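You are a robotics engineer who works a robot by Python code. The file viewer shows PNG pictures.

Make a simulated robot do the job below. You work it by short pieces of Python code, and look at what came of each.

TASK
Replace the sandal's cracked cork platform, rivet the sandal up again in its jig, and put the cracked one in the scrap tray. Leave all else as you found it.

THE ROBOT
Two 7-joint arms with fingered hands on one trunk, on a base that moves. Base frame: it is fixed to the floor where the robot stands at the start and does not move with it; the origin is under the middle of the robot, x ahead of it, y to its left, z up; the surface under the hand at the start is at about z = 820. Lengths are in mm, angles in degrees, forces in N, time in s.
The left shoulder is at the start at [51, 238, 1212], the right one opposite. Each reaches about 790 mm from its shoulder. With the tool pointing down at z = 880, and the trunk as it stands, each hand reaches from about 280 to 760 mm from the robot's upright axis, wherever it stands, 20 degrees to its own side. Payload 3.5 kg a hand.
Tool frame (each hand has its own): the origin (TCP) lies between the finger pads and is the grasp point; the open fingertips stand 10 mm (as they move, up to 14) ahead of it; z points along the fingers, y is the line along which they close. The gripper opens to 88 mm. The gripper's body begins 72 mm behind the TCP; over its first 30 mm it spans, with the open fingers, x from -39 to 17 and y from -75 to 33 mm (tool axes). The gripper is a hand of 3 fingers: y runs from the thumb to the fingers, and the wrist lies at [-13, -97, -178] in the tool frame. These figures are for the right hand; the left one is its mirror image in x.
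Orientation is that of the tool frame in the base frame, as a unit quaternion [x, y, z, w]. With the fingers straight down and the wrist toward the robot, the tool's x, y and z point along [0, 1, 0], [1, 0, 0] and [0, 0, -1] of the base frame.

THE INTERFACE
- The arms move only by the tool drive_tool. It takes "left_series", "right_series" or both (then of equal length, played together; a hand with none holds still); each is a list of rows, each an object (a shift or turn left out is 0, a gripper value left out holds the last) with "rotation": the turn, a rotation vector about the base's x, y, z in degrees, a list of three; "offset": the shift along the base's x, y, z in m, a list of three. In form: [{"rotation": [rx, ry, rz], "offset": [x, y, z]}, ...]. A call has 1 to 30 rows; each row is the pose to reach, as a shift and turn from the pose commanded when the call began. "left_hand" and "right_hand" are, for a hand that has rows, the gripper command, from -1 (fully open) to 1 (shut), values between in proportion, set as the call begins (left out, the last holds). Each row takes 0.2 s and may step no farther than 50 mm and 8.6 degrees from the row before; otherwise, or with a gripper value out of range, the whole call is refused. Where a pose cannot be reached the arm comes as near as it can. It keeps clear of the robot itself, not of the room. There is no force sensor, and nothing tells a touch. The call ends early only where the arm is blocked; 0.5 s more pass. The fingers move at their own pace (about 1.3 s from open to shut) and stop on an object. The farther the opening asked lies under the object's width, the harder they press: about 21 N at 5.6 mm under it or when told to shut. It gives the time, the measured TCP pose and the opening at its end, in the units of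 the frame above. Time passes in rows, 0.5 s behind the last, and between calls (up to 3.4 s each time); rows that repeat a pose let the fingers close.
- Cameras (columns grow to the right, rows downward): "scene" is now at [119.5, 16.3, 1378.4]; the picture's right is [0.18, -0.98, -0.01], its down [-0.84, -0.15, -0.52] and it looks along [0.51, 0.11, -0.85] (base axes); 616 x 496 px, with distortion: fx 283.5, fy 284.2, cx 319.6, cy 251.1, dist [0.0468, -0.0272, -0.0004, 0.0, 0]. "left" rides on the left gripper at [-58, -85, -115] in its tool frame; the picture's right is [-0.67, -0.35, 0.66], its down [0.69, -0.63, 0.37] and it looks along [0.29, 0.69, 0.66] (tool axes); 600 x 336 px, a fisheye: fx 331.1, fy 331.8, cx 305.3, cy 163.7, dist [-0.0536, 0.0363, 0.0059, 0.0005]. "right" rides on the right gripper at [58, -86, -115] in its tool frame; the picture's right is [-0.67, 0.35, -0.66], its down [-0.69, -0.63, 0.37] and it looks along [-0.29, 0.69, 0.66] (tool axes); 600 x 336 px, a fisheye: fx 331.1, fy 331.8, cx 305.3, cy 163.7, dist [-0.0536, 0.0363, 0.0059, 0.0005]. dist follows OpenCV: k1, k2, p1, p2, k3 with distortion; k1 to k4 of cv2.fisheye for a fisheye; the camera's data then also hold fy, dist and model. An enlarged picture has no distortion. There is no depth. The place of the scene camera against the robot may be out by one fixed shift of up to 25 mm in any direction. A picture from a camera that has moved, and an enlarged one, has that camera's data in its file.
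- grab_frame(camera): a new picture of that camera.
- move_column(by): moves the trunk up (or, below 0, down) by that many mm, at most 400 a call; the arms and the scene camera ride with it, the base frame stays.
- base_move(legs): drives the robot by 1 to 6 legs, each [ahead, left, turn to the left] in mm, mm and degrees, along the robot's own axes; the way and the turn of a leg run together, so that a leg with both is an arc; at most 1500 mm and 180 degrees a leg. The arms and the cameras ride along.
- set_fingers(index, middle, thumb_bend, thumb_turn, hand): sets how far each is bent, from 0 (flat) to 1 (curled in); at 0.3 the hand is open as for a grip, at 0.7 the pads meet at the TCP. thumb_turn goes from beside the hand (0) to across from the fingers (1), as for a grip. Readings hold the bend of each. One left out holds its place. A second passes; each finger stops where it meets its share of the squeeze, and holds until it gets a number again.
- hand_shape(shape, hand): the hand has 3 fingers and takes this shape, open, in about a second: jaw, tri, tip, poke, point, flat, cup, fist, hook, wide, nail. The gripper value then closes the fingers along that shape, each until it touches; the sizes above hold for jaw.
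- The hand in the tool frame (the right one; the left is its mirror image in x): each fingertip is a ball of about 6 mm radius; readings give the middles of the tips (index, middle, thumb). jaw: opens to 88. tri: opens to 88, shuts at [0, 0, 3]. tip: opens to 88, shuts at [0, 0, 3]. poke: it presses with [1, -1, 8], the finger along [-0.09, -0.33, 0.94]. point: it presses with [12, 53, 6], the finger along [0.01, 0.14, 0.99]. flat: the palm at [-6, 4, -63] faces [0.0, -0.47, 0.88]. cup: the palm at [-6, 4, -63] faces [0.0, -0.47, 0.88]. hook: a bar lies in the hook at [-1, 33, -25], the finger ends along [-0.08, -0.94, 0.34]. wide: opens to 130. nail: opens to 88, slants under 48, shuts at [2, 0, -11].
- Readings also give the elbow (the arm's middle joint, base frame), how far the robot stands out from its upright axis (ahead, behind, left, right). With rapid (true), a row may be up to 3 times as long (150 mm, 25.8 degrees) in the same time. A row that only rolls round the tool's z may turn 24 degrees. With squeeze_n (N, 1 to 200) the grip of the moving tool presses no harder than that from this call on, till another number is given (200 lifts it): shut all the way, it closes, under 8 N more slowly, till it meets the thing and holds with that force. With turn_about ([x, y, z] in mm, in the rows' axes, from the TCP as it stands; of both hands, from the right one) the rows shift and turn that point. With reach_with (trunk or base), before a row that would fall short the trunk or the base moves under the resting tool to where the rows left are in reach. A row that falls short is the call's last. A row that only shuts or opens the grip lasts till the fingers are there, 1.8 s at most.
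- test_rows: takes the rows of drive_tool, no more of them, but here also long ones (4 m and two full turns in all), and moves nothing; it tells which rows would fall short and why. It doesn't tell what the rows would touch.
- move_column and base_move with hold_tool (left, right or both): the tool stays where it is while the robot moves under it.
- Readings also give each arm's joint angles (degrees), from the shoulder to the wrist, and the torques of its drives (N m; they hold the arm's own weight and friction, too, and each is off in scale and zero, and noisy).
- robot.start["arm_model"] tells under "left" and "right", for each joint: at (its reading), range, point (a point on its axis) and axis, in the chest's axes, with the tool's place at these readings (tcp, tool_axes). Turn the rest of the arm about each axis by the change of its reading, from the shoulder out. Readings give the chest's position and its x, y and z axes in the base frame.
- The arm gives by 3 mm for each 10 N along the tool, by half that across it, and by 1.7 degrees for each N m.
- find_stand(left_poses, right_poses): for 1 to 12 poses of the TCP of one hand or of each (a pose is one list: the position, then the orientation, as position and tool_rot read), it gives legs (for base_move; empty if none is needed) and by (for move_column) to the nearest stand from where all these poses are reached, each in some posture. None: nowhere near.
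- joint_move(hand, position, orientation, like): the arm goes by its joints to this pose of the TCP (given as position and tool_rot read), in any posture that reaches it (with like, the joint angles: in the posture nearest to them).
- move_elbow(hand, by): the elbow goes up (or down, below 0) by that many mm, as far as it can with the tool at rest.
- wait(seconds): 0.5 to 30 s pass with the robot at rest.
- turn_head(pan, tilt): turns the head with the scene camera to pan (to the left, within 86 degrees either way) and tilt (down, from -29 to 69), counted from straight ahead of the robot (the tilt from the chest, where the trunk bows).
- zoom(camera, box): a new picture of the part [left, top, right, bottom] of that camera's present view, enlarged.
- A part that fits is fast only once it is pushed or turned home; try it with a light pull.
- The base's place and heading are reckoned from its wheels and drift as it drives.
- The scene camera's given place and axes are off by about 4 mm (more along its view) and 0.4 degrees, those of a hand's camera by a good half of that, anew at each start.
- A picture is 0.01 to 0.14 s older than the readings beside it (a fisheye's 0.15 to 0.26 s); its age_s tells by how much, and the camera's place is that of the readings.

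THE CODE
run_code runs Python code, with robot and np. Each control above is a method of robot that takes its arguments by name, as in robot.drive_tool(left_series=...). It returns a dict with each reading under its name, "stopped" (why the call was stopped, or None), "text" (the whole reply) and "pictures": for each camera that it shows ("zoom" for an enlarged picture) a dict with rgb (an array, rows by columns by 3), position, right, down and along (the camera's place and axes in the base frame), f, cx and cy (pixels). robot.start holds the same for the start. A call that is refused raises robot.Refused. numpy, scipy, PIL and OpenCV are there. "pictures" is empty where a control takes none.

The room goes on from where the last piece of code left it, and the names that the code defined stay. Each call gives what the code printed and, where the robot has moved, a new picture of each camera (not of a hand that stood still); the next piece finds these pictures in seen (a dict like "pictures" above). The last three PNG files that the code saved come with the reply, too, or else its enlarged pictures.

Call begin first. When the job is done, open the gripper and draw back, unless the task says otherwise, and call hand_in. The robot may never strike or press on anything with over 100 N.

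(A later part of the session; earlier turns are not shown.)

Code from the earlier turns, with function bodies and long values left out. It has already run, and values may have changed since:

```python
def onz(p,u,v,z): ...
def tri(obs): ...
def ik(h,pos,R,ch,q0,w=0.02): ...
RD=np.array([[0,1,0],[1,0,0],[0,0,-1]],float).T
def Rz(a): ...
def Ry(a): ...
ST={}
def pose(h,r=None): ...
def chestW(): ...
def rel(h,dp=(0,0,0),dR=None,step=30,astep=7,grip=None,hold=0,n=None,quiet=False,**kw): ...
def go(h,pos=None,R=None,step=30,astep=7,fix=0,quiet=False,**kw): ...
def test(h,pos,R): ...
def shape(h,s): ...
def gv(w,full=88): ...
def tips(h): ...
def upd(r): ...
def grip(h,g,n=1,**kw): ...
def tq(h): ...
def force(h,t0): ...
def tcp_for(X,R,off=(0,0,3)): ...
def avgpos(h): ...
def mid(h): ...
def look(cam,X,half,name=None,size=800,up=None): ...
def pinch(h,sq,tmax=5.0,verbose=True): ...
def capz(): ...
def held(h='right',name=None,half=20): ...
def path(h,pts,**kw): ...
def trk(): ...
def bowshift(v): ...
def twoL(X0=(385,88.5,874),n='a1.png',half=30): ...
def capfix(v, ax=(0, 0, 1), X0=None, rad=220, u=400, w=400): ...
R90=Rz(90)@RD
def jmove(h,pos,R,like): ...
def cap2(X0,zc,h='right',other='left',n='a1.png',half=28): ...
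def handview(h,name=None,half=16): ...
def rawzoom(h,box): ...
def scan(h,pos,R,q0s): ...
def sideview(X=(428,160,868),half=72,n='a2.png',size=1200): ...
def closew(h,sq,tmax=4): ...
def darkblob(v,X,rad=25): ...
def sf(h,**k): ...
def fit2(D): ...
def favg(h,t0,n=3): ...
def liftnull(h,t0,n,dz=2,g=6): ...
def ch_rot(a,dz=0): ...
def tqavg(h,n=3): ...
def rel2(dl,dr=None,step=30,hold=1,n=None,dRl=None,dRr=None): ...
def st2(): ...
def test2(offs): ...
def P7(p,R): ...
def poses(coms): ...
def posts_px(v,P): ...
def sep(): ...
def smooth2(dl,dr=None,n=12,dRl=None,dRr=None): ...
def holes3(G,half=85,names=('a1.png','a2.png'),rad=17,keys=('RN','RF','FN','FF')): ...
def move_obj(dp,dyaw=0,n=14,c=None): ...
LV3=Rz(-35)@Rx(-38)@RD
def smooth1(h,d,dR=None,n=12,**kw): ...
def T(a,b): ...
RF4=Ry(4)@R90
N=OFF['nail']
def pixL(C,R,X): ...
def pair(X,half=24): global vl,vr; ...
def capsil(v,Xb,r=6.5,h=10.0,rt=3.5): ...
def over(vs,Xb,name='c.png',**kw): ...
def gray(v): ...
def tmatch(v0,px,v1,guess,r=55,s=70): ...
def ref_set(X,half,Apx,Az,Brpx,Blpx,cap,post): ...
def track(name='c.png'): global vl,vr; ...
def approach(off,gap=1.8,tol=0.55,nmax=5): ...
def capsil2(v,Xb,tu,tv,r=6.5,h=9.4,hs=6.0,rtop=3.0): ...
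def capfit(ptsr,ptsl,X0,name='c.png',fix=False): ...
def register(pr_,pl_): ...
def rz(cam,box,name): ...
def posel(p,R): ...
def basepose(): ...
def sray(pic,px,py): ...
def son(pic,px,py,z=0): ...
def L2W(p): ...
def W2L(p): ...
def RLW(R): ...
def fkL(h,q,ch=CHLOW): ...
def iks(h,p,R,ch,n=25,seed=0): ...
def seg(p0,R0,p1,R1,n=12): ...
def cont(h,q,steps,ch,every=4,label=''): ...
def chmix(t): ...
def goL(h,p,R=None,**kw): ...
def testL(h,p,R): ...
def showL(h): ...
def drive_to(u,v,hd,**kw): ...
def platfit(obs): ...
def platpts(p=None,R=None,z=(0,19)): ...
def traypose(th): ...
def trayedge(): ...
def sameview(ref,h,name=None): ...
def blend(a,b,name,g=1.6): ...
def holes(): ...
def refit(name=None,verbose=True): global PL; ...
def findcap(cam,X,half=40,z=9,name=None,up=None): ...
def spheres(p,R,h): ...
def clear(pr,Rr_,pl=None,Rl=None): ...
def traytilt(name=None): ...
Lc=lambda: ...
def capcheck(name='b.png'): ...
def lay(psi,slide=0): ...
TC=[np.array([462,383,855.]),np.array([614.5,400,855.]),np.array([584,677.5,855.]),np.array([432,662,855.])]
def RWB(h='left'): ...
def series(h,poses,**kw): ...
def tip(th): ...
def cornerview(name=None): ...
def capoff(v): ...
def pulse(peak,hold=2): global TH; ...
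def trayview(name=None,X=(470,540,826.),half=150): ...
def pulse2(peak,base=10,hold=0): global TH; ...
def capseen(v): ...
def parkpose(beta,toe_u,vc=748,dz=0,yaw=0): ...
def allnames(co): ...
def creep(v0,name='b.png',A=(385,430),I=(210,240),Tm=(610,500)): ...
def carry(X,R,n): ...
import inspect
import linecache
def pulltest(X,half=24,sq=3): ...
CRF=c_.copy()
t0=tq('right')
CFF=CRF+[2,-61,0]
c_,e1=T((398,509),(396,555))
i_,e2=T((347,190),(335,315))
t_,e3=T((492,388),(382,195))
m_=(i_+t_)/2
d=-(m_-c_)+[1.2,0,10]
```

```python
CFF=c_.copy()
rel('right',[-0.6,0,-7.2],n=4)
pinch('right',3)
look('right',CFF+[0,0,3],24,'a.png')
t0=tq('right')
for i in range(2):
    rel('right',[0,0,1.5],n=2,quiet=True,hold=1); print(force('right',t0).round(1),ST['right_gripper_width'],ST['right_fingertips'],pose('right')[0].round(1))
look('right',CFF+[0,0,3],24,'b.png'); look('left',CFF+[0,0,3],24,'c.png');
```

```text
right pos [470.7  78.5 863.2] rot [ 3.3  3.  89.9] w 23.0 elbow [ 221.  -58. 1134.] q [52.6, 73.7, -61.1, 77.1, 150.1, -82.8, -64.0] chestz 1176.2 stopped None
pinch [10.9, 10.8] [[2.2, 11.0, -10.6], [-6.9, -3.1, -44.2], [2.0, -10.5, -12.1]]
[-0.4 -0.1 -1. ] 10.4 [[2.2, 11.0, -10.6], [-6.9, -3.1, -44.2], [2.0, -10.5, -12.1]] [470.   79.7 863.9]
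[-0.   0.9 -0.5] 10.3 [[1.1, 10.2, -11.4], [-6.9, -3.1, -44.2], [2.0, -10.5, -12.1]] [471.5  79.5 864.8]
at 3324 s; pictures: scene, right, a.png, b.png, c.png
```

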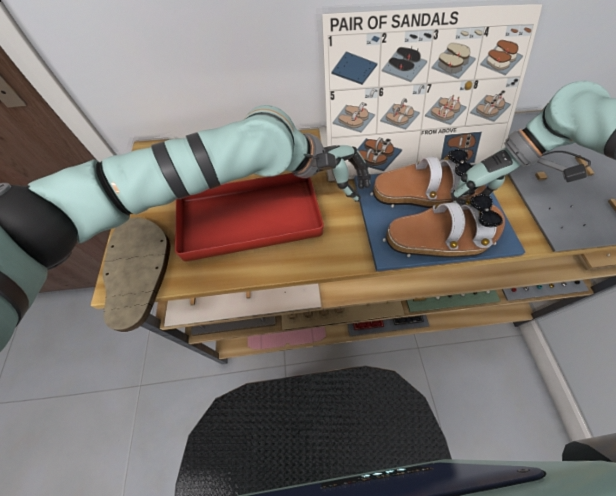

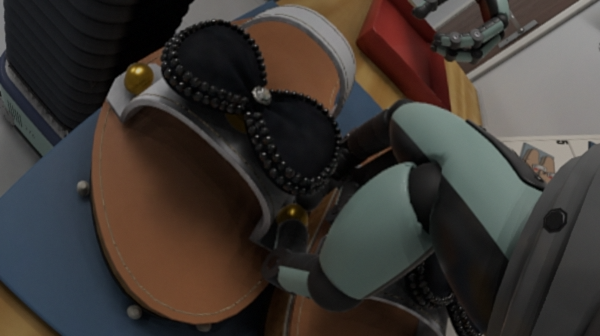

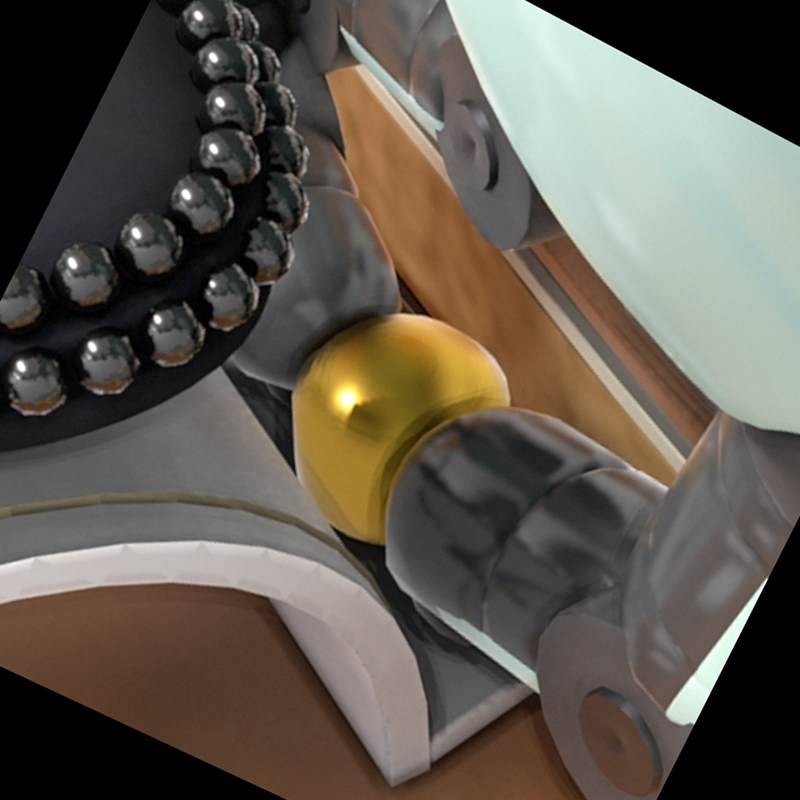

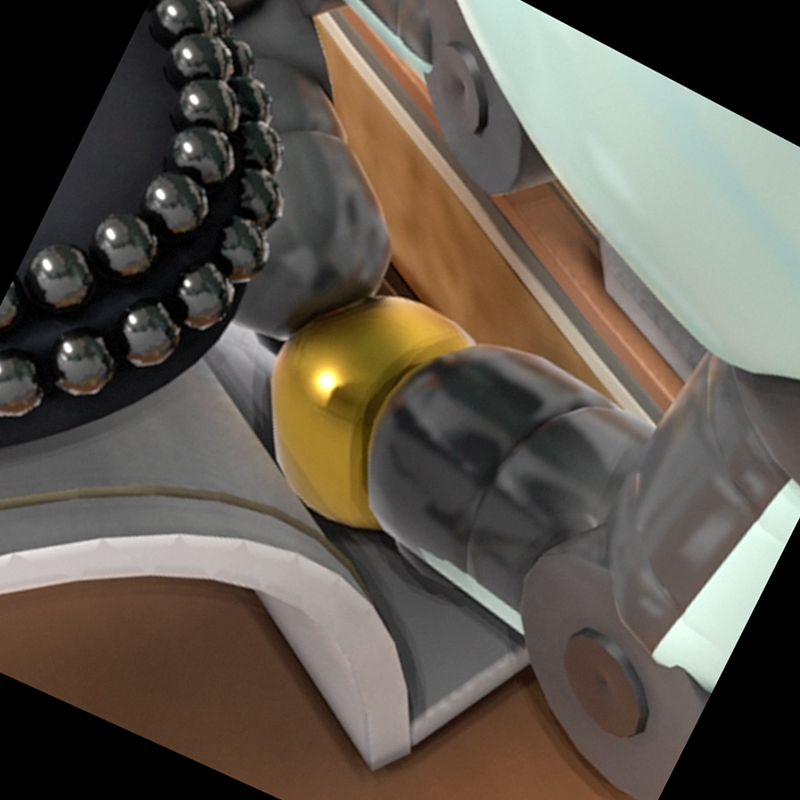

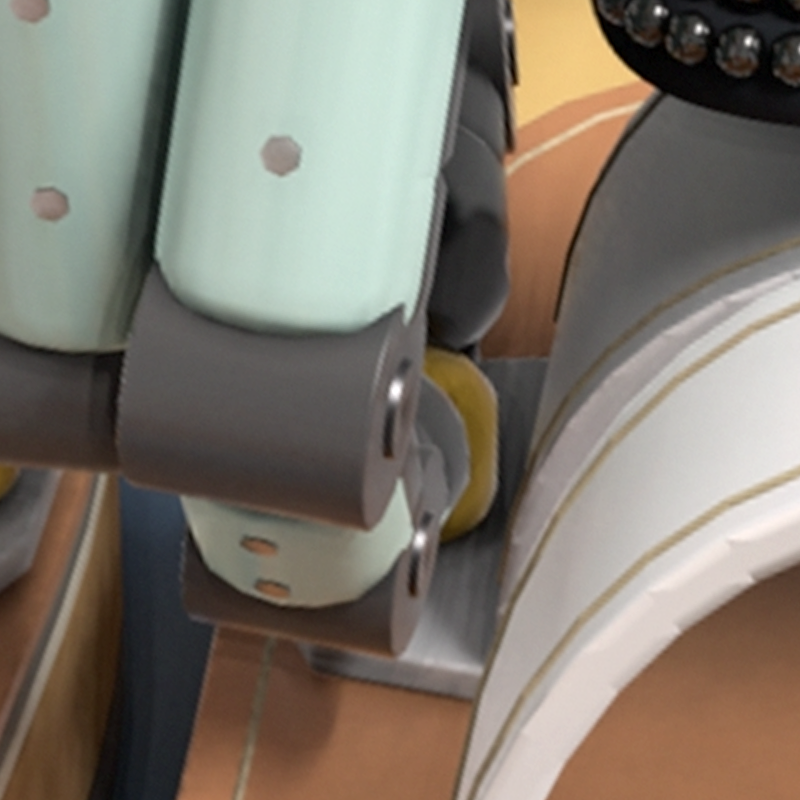

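```python
grip('right',gv(23),n=3,squeeze_n=5)
rel('right',[1.5,0,20],step=5,quiet=True)
rel('right',[3,0,60],step=12,quiet=True)
go('right',np.array([430,10,990.]),Ry(-10)@R90,step=20)
look('scene',[470,150,860],170,'a.png')
look('left',[470,150,865],120,'b.png')
look('right',[440,120,865],110,'c.png');
```

```text
grip 0.477 w 22.7 [0.7, 0.93, 0.5, 1.0] [[1.4, 17.3, -9.9], [-7.5, -2.3, -39.7], [1.8, -16.9, -10.4]] [472.4  78.7 865.9]
right pos [430.2  11.  990. ] rot [-7.9 -7.5 89.7] w 22.7 elbow [ 128.  -91. 1230.] q [47.4, 100.1, -53.0, 93.0, 162.4, -79.0, -76.3] chestz 1177.3 stopped None
at 3332 s; pictures: scene, right, a.png, b.png, c.png
```

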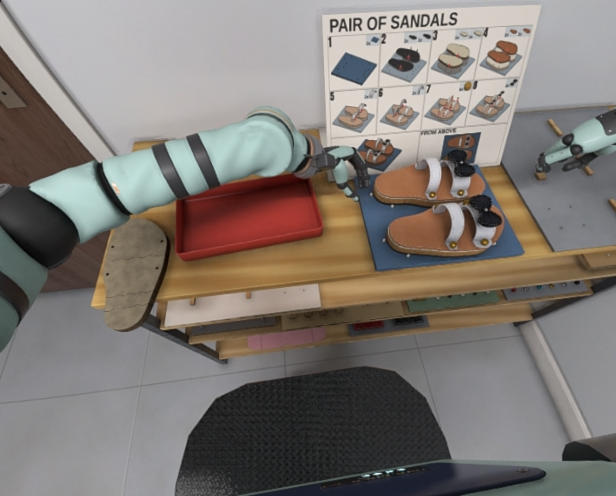

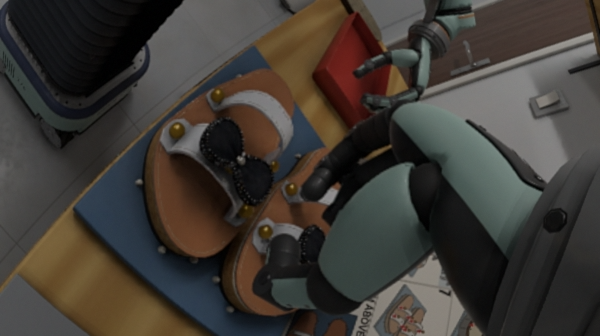

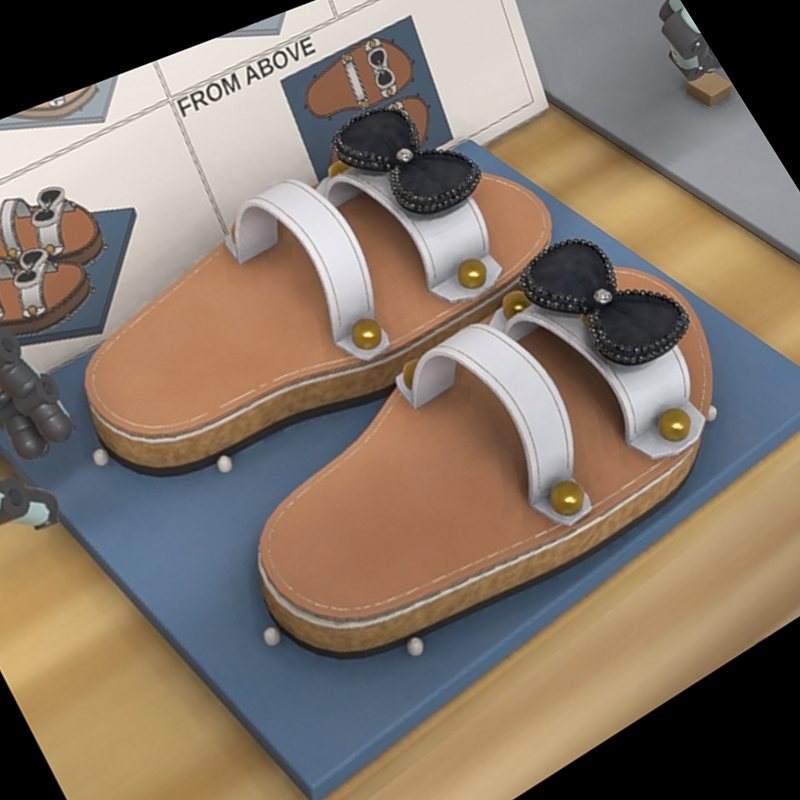

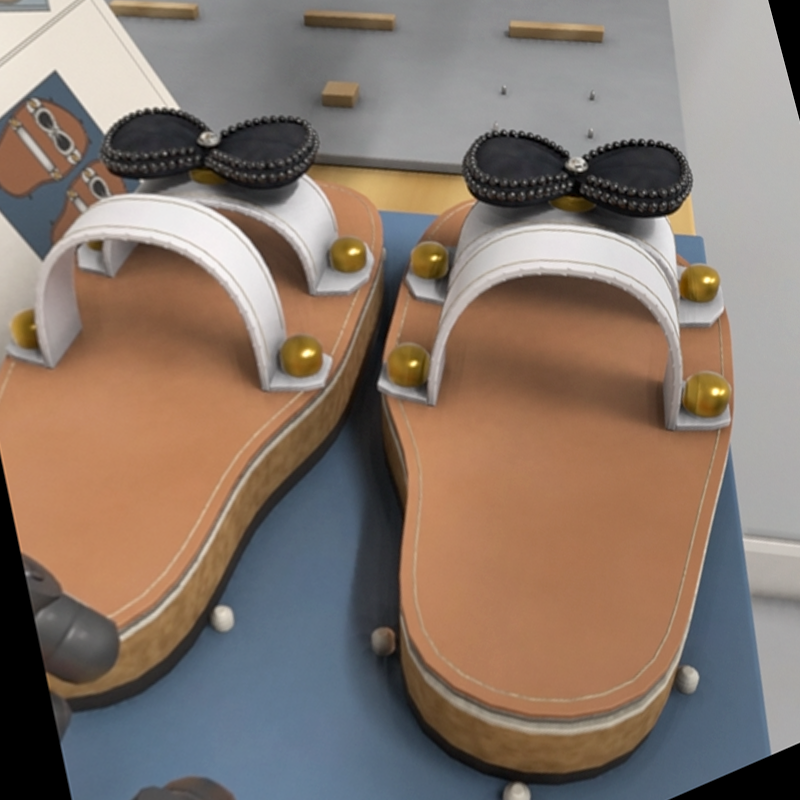

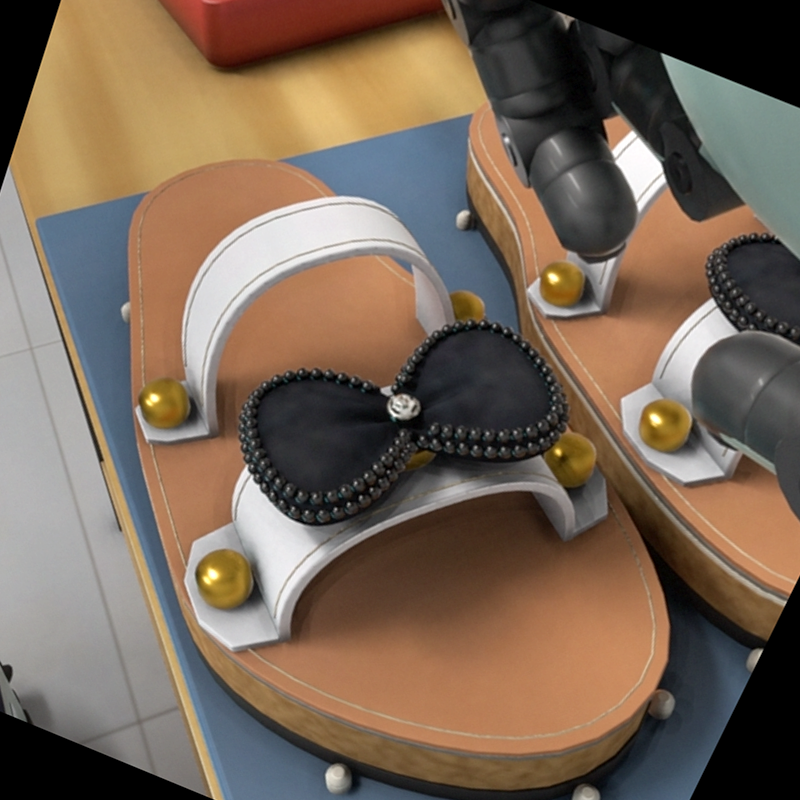

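```python
go('left',np.array([470,420,990.]),LV3,step=20)
go('right',np.array([330,60,1040.]),Ry(-15)@R90,step=25)
upd(robot.turn_head(pan=25,tilt=55))
s=look('scene',[440,650,835],230,'a.png',up=[1,0,0])
print(TC)
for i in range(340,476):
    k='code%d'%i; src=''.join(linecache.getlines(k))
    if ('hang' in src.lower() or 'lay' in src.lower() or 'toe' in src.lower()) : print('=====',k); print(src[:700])
```

```text
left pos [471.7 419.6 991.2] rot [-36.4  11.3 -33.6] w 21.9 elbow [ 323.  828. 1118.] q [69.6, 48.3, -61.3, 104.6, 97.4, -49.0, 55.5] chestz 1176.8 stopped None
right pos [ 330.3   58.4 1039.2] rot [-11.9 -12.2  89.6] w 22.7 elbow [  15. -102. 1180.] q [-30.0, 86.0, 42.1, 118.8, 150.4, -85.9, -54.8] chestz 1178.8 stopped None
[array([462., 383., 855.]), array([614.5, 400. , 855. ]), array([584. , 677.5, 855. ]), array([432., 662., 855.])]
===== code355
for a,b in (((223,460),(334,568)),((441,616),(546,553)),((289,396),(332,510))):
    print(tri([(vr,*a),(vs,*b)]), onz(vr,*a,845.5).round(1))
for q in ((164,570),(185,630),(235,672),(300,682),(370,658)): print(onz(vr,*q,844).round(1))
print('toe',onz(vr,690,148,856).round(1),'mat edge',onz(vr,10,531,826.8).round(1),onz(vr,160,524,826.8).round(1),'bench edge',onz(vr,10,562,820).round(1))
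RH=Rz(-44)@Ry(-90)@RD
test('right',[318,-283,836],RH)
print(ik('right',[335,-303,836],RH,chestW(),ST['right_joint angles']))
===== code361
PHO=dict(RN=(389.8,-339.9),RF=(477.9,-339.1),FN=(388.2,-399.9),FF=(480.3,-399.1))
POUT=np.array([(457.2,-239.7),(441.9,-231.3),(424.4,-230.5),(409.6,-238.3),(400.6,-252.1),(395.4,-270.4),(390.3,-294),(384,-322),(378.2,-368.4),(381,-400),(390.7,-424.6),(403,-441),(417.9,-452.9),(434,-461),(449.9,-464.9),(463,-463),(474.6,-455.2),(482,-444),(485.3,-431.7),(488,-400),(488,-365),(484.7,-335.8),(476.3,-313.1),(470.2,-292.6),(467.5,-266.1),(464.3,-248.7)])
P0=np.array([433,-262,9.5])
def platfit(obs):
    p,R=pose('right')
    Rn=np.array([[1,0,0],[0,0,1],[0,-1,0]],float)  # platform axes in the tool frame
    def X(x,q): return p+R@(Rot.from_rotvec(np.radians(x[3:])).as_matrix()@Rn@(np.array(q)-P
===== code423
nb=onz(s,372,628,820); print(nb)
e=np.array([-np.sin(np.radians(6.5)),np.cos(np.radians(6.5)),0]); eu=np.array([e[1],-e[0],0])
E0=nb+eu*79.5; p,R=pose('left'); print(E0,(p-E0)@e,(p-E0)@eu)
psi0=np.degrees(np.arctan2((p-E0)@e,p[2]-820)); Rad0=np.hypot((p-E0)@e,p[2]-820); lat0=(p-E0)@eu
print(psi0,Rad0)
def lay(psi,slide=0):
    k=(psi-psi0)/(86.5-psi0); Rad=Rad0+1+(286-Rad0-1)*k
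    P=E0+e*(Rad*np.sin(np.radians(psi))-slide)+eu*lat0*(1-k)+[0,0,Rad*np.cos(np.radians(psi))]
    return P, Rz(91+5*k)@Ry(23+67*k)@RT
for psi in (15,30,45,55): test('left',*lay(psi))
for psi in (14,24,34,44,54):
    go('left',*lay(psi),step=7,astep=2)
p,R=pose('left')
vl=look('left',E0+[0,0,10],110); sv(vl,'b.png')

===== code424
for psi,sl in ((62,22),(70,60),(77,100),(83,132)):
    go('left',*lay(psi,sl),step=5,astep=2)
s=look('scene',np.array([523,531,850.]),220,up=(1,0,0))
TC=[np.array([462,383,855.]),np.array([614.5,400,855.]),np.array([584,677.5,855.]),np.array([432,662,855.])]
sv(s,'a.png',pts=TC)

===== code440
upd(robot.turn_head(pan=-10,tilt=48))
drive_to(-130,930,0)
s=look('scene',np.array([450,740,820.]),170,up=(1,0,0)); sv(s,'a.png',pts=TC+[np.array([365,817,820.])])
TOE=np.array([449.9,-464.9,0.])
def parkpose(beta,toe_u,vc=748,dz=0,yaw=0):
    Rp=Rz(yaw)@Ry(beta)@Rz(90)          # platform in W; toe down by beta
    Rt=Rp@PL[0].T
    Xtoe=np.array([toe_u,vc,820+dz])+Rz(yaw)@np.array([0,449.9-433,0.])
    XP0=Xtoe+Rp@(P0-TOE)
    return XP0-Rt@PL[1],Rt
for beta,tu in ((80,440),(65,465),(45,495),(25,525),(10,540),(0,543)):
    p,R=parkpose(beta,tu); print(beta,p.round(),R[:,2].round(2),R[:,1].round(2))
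at 3338 s; pictures: scene, right, left, a.png
```

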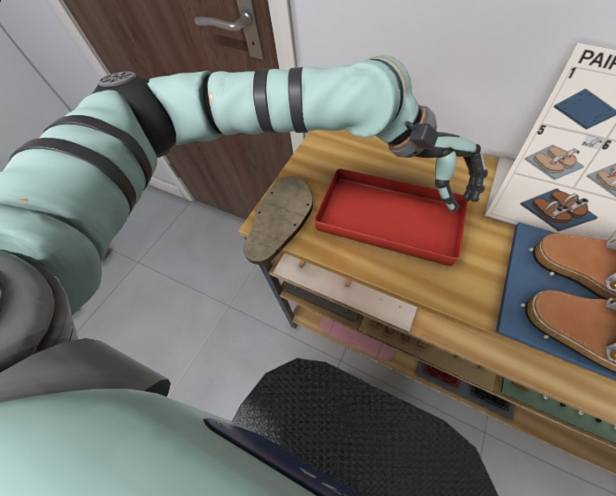

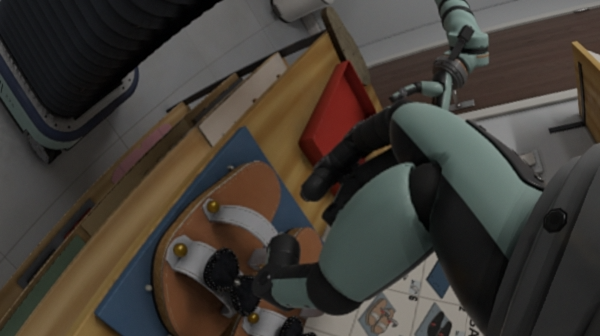

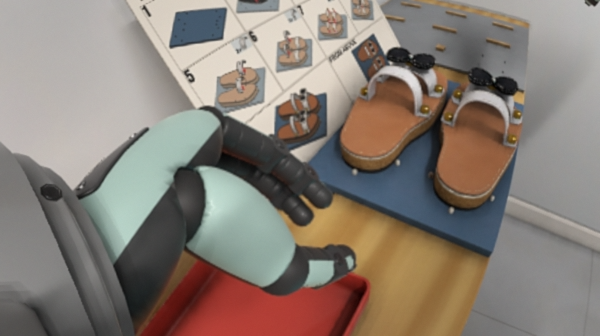

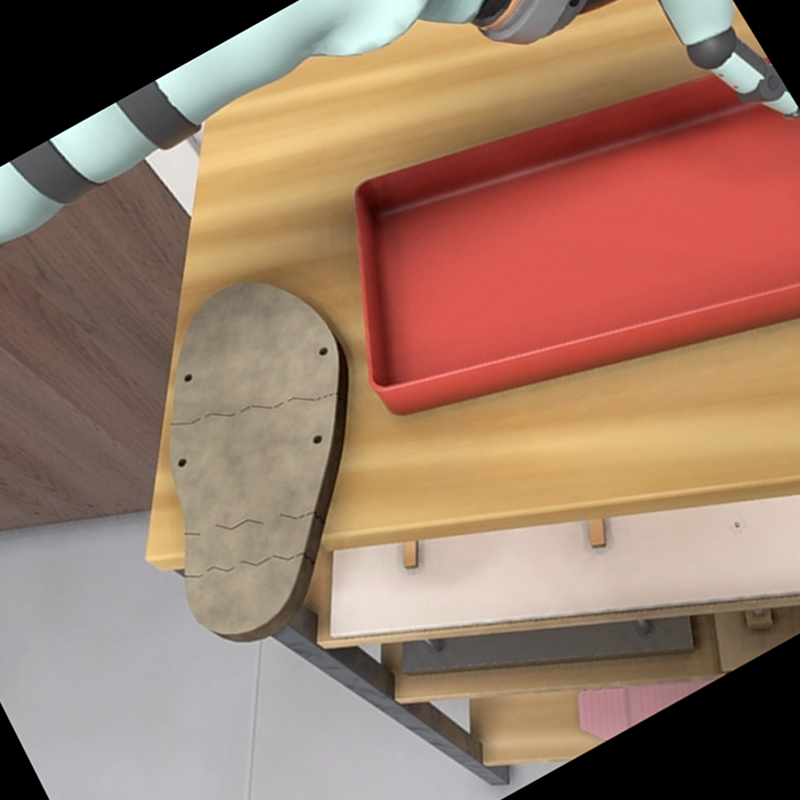

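```python
hits=[]
for i in range(1,476):
    k='code%d'%i; src=''.join(linecache.getlines(k))
    if 'squeeze_n=12' in src or ",12)" in src and 'closew' in src: hits.append(i)
print(hits)
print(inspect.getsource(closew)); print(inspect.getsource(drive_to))
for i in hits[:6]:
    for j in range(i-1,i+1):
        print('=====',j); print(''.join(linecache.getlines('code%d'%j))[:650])
```

```text
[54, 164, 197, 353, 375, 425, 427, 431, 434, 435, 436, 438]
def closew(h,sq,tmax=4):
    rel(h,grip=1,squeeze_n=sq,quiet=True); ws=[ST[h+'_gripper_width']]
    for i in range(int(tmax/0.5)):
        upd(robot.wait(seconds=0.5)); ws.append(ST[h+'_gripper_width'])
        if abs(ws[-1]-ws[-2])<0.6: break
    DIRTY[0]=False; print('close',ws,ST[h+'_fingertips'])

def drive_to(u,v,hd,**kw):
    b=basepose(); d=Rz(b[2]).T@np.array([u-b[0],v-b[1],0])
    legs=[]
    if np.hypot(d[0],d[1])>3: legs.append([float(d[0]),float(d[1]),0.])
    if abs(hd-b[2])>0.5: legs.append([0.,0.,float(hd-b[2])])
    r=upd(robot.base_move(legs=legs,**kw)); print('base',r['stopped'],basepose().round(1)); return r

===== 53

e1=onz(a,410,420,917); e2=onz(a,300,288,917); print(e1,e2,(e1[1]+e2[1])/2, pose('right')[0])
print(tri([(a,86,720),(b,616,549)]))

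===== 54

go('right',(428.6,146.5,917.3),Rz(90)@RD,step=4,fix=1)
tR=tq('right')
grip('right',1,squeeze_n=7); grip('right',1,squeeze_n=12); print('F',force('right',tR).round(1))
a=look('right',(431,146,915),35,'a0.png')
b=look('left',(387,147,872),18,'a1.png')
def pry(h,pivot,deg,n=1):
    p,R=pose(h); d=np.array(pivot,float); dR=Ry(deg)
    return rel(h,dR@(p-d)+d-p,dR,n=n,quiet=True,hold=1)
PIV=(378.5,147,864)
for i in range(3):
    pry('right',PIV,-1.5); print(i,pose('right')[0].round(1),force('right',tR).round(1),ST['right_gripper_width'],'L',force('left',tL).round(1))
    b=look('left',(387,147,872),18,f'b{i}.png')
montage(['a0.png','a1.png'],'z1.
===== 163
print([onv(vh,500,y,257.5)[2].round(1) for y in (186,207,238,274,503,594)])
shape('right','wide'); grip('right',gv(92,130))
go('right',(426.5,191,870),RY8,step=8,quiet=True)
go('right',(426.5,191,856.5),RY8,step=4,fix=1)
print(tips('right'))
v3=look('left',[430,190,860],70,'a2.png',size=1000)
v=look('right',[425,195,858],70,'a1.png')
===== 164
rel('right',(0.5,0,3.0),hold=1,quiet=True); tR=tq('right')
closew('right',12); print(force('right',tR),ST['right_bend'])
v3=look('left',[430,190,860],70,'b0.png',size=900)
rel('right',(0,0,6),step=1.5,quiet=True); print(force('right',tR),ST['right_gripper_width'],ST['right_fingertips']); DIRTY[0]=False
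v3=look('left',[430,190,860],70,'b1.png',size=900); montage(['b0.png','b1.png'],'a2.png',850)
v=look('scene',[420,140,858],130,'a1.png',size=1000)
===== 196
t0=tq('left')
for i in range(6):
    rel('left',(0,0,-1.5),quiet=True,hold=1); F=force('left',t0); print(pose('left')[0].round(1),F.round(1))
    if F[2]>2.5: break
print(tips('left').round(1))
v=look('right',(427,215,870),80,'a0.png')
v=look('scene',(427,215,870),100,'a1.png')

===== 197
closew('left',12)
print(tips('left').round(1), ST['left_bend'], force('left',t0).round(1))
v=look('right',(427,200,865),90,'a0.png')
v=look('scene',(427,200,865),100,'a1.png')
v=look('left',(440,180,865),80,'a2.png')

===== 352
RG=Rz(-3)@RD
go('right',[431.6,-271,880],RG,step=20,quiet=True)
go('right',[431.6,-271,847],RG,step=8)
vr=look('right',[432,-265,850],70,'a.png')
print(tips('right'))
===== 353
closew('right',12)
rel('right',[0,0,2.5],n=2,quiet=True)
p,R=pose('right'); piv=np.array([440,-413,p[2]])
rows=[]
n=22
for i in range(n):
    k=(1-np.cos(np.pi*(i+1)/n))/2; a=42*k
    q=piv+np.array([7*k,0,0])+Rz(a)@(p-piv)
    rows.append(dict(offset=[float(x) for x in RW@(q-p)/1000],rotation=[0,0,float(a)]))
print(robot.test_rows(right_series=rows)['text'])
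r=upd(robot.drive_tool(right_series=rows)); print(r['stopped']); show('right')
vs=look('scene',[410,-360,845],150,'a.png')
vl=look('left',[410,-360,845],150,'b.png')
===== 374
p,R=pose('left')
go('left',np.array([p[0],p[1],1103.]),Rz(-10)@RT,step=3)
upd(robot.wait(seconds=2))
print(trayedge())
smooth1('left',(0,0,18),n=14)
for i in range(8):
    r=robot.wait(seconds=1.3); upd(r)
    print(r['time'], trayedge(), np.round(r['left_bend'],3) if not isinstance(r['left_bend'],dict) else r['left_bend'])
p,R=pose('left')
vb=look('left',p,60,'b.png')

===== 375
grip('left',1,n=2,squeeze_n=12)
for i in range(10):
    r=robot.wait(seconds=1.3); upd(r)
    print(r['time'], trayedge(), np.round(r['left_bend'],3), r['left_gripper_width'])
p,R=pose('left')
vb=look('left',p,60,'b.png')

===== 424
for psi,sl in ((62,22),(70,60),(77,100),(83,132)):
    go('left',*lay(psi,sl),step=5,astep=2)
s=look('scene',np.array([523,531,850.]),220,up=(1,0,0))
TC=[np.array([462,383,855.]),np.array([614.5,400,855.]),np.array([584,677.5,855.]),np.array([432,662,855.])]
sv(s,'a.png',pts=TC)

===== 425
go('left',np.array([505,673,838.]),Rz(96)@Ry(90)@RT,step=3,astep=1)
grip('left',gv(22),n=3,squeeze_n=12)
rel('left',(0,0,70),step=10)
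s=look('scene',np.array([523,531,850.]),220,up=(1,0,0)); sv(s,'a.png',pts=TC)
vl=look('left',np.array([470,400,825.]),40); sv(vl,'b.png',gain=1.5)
at 3338 s; pictures: none, as the robot has not moved
```

```python
for n,q in dict(h1=(188,378),h2=(323,351),h3=(182,462),h4=(317,439),heel=(238,634),heelL=(186,595),heelR=(297,585),wl=(185,560),wr=(306,555),toe=(250,282)).items(): print(n,onz(s,*q,839).round(1))
for q in ((357,186),(372,386)): print('tray',onz(s,*q,855).round(1))
RL90=Rz(-90)@RD
for p,R in (([345,752,900],RL90),([345,752,832],RL90),([480,752,1060],RL90),([480,700,1090],Rz(-45)@RD),([510,620,1040],Rz(6)@RD),([520,450,840],Rz(6)@RD)):
    q,e_,ea,P=ik('left',np.array(p,float),R,chestW(),np.array(ST['left_joint angles']),w=0.01)
    print(p,np.round(q),round(e_,1),round(ea,1))
print([ (j['range']) for j in robot.start['arm_model']['left']['joints']] if 'joints' in robot.start['arm_model']['left'] else robot.start['arm_model']['left'].keys())
```

```text
h1 [478.4 788.5 839. ]
h2 [480.1 697.4 839. ]
h3 [419.3 785.9 839. ]
h4 [420.4 698.7 839. ]
heel [309.7 739.5 839. ]
heelL [335.1 773.5 839. ]
heelR [333.3 706.5 839. ]
wl [356.1 776.6 839. ]
wr [349.9 702.1 839. ]
toe [543.7 751.  839. ]
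tray [589.4 672.1 855. ]
tray [439.6 659.6 855. ]
[345, 752, 900] [ 11.  79. -16. 115. 132. -80. -45.] 0.0 0.0
[345, 752, 832] [ 16.  78. -32. 109. 127. -68. -57.] 0.0 0.0
[480, 752, 1060] [  58.   75.  -35.   87.  153. -107.  -29.] 0.0 0.0
[480, 700, 1090] [ 70.  88. -50. 112. 122. -69.  15.] 0.0 0.0
[510, 620, 1040] [ 88.  68. -73. 119.  88. -93. 109.] 0.0 0.0
[520, 450, 840] [ 70.  27. -77.  92.  59. -96. 120.] 0.0 0.0
dict_keys(['at', 'range', 'point', 'axis', 'slides', 'tcp', 'tool_axes'])
at 3338 s; pictures: none, as the robot has not moved
```

```python
print(robot.start['arm_model']['left']['range'])
shape('left','jaw'); grip('left',gv(87),n=2)
test('left',[400,600,985],Rz(-70)@RD)
go('left',np.array([400,600,985.]),Rz(-70)@RD,step=25,astep=5)
test('left',[352,739,900],RL90)
go('left',np.array([352,739,900.]),RL90,step=20,astep=5)
vl=look('left',[380,740,839],95,'a.png'); s=look('scene',[400,735,850],140,'b.png'); print(tips('left'))
```

```text
[[-66.0, 170.0], [-23.0, 147.0], [-147.0, 147.0], [2.0, 144.0], [-164.0, 164.0], [-164.0, 164.0], [-172.0, 172.0]]
jaw 77.8 [0.34, 0.32, 0.36, 0.98] [[-4.7, 46.8, 3.2], [9.4, 48.5, 3.9], [0.2, -46.9, 1.8]]
grip -0.977 w 80.7 [0.32, 0.3, 0.33, 0.97] [[-5.3, 49.0, 1.6], [9.8, 50.0, 2.8], [-0.4, -50.7, 1.0]] [469.6 420.7 991. ]
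every row is in reach
left fingertips at the last pose, as now bent (base frame): [[602.0, 411.0, 983.0], [617.0, 410.0, 982.0], [610.0, 510.0, 983.0]]
left pos [401.4 600.2 984.8] rot [ -0.4  -0.3 -69.9] w 80.7 elbow [ 221.  934. 1174.] q [60.7, 78.1, -54.6, 127.5, 108.7, -59.0, 6.2] chestz 1179.3 stopped None
every row is in reach
left fingertips at the last pose, as now bent (base frame): [[590.0, 564.0, 898.0], [603.0, 558.0, 897.0], [631.0, 654.0, 899.0]]
left pos [351.1 739.2 899.1] rot [  0.    0.  -89.7] w 80.7 elbow [ 131.  973. 1184.] q [33.9, 92.0, -48.0, 117.5, 136.8, -60.0, -56.4] chestz 1179.3 stopped None
[[346.17 690.09 897.5 ]
 [361.28 689.18 896.3 ]
 [350.49 789.81 898.1 ]]
at 3357 s; pictures: scene, left, a.png, b.png
```

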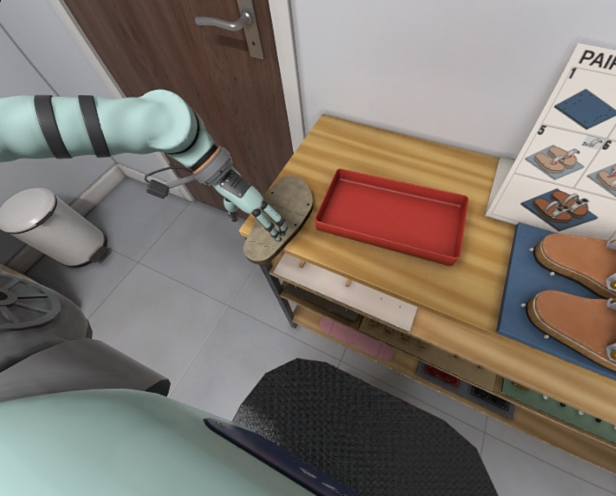

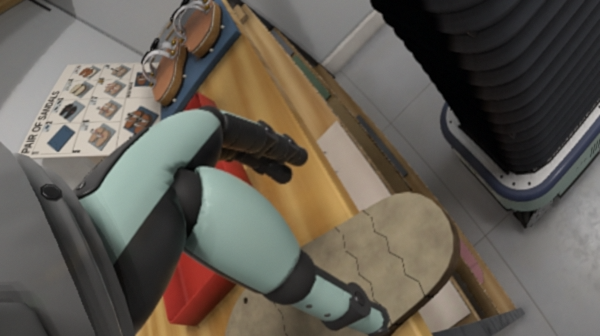

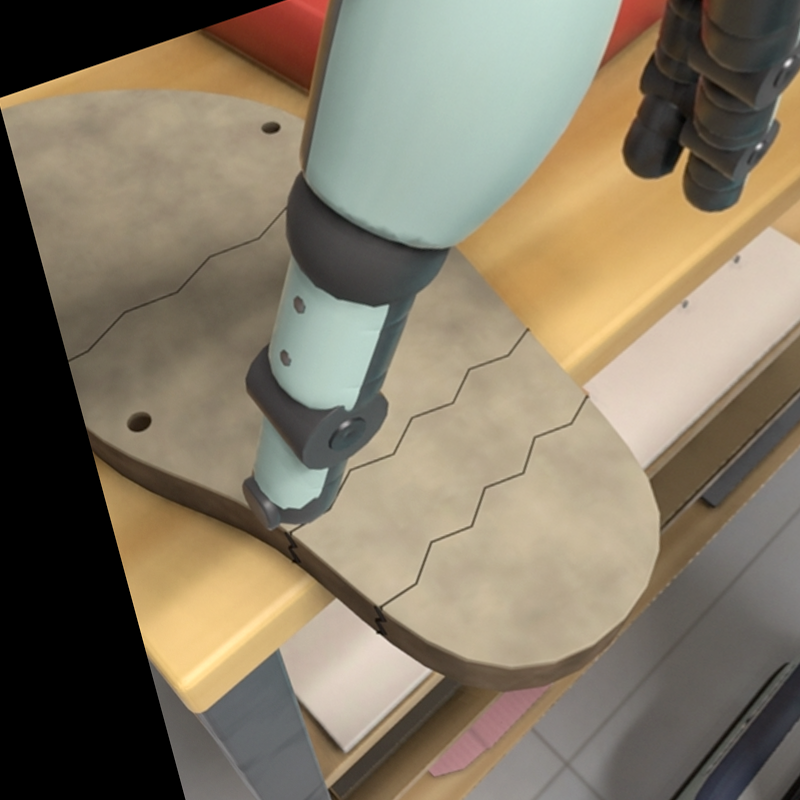

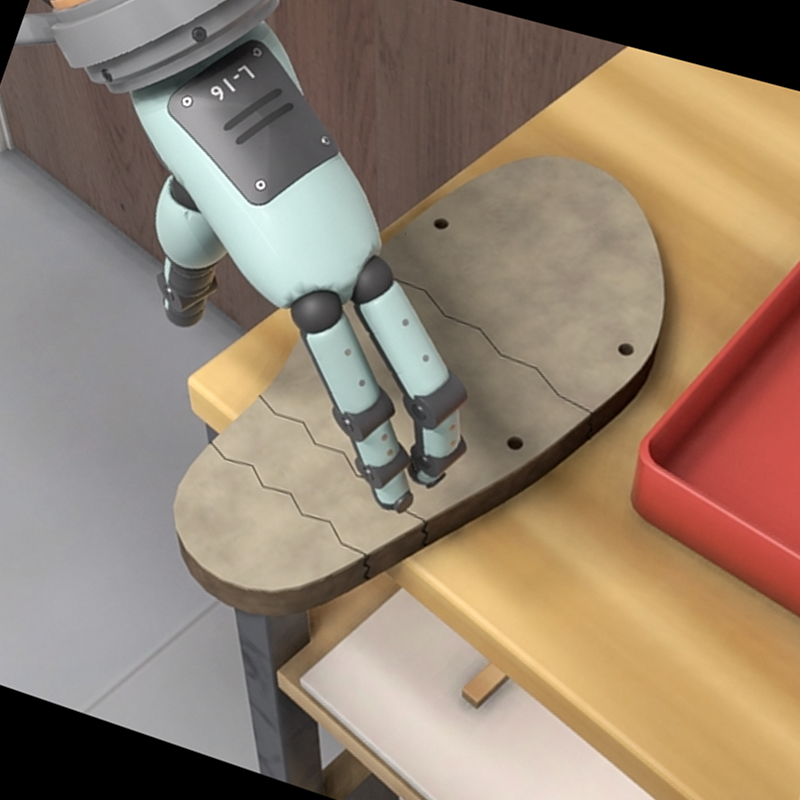

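```python
for q in ((381,606),(588,397),(290,533),(528,330),(640,605),(600,645),(658,545)): print(q,onz(vl,*q,839).round(1))
for a,b in (((381,606),(211,440)),((588,397),(367,553)),((528,330),(425,518)),((271,127),(626,349))): print(tri([(vl,*a),(s,*b)]))
```

```text
(381, 606) [345.4 778.  839. ]
(588, 397) [349.6 707.1 839. ]
(290, 533) [371.  781.1 839. ]
(528, 330) [373.1 702.3 839. ]
(640, 605) [308.9 739.3 839. ]
(600, 645) [309.2 751.7 839. ]
(658, 545) [314.6 725.8 839. ]
(array([346.97, 777.31, 837.01]), array([0.94, 0.94]))
(array([351.72, 705.  , 836.4 ]), array([1.2, 1.2]))
(array([375.4 , 700.32, 836.65]), array([1.14, 1.14]))
(array([481.63, 698.06, 836.02]), array([0.37, 0.37]))
at 3357 s; pictures: none, as the robot has not moved
```

```python
RG=Rz(-92)@RD
go('left',np.array([350,741,860.]),RG,step=12,quiet=True)
vl=look('left',[350,740,839],70,'a.png')
go('left',np.array([350,741,832.5]),RG,step=7)
print(tips('left'))
vl=look('left',[350,740,835],70,'b.png'); s=look('scene',[360,735,840],80,'c.png')
```

```text
left pos [350.9 741.2 831.7] rot [  0.1  -0.1 -92.6] w 80.7 elbow [ 141.  968. 1136.] q [30.0, 83.4, -50.8, 110.5, 130.5, -59.2, -62.6] chestz 1179.3 stopped None
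[[343.44 692.45 830.07]
 [358.48 690.78 828.9 ]
 [352.8  791.83 830.72]]
at 3369 s; pictures: scene, left, a.png, b.png, c.png
```

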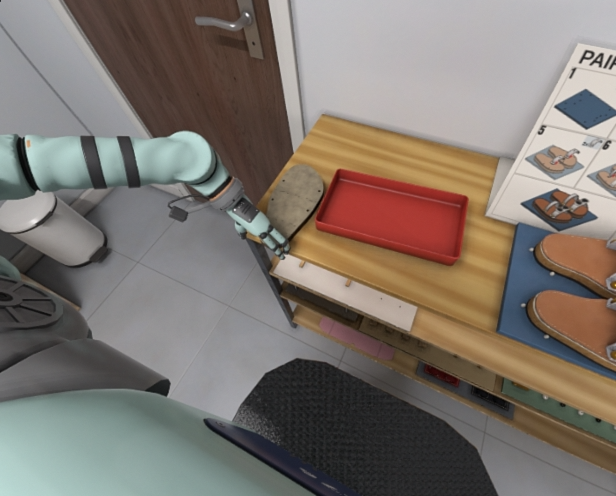

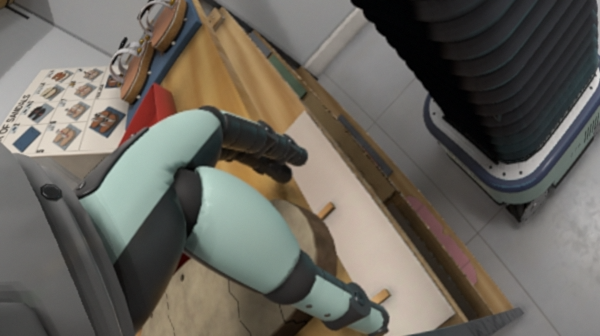

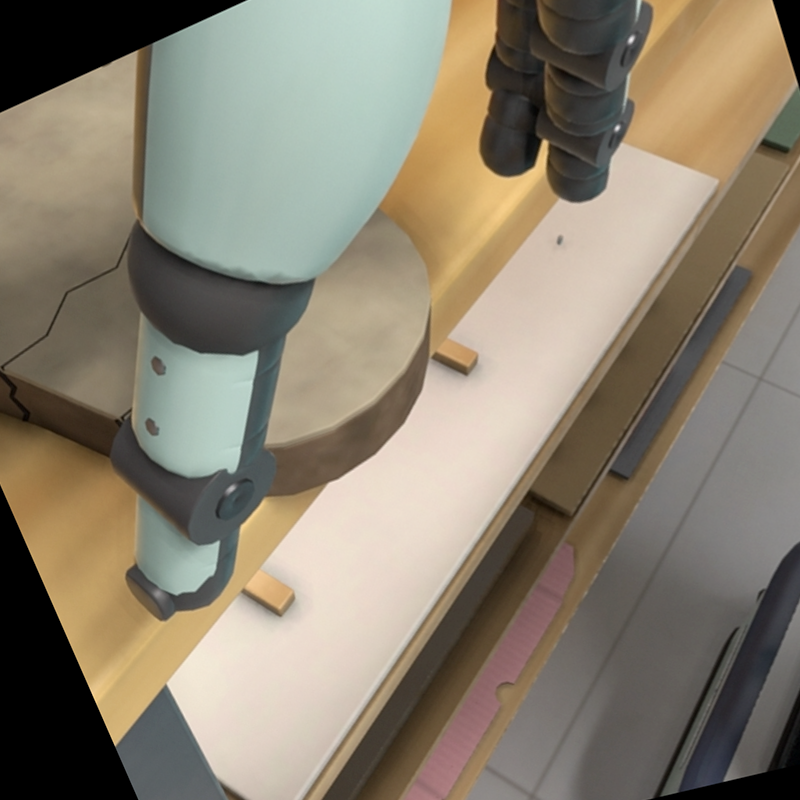

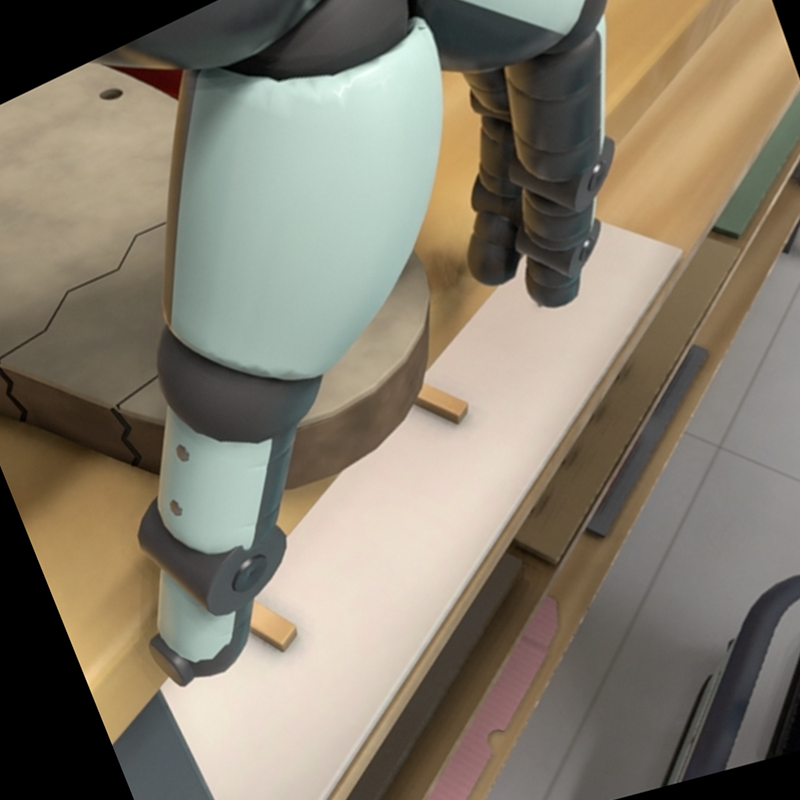

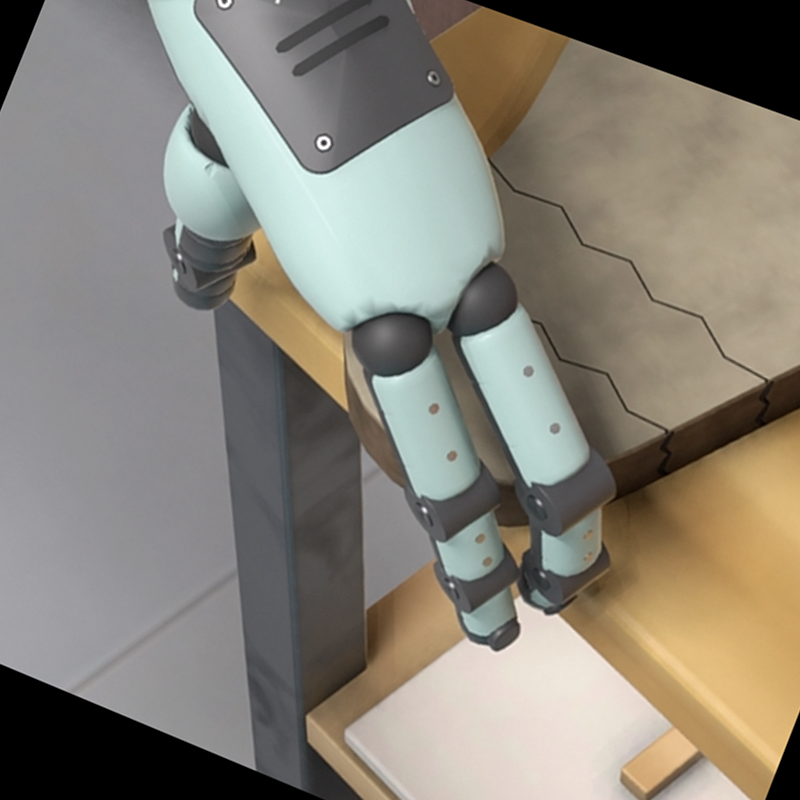

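```python
rel('left',[0,0,60],step=10)
vl=look('left',[410,740,839],95,'a.png'); s=look('scene',[450,720,840],170,'b.png'); print(basepose())
look('scene',[480,300,840],330,'c.png');
```

```text
left pos [351.2 741.  892. ] rot [  0.1  -0.3 -92.7] w 80.7 elbow [ 134.  972. 1184.] q [34.7, 91.3, -49.5, 116.3, 137.7, -61.6, -59.5] chestz 1176.0 stopped None
[  8.36 439.14   0.3 ]
at 3379 s; pictures: scene, left, a.png, b.png, c.png
```

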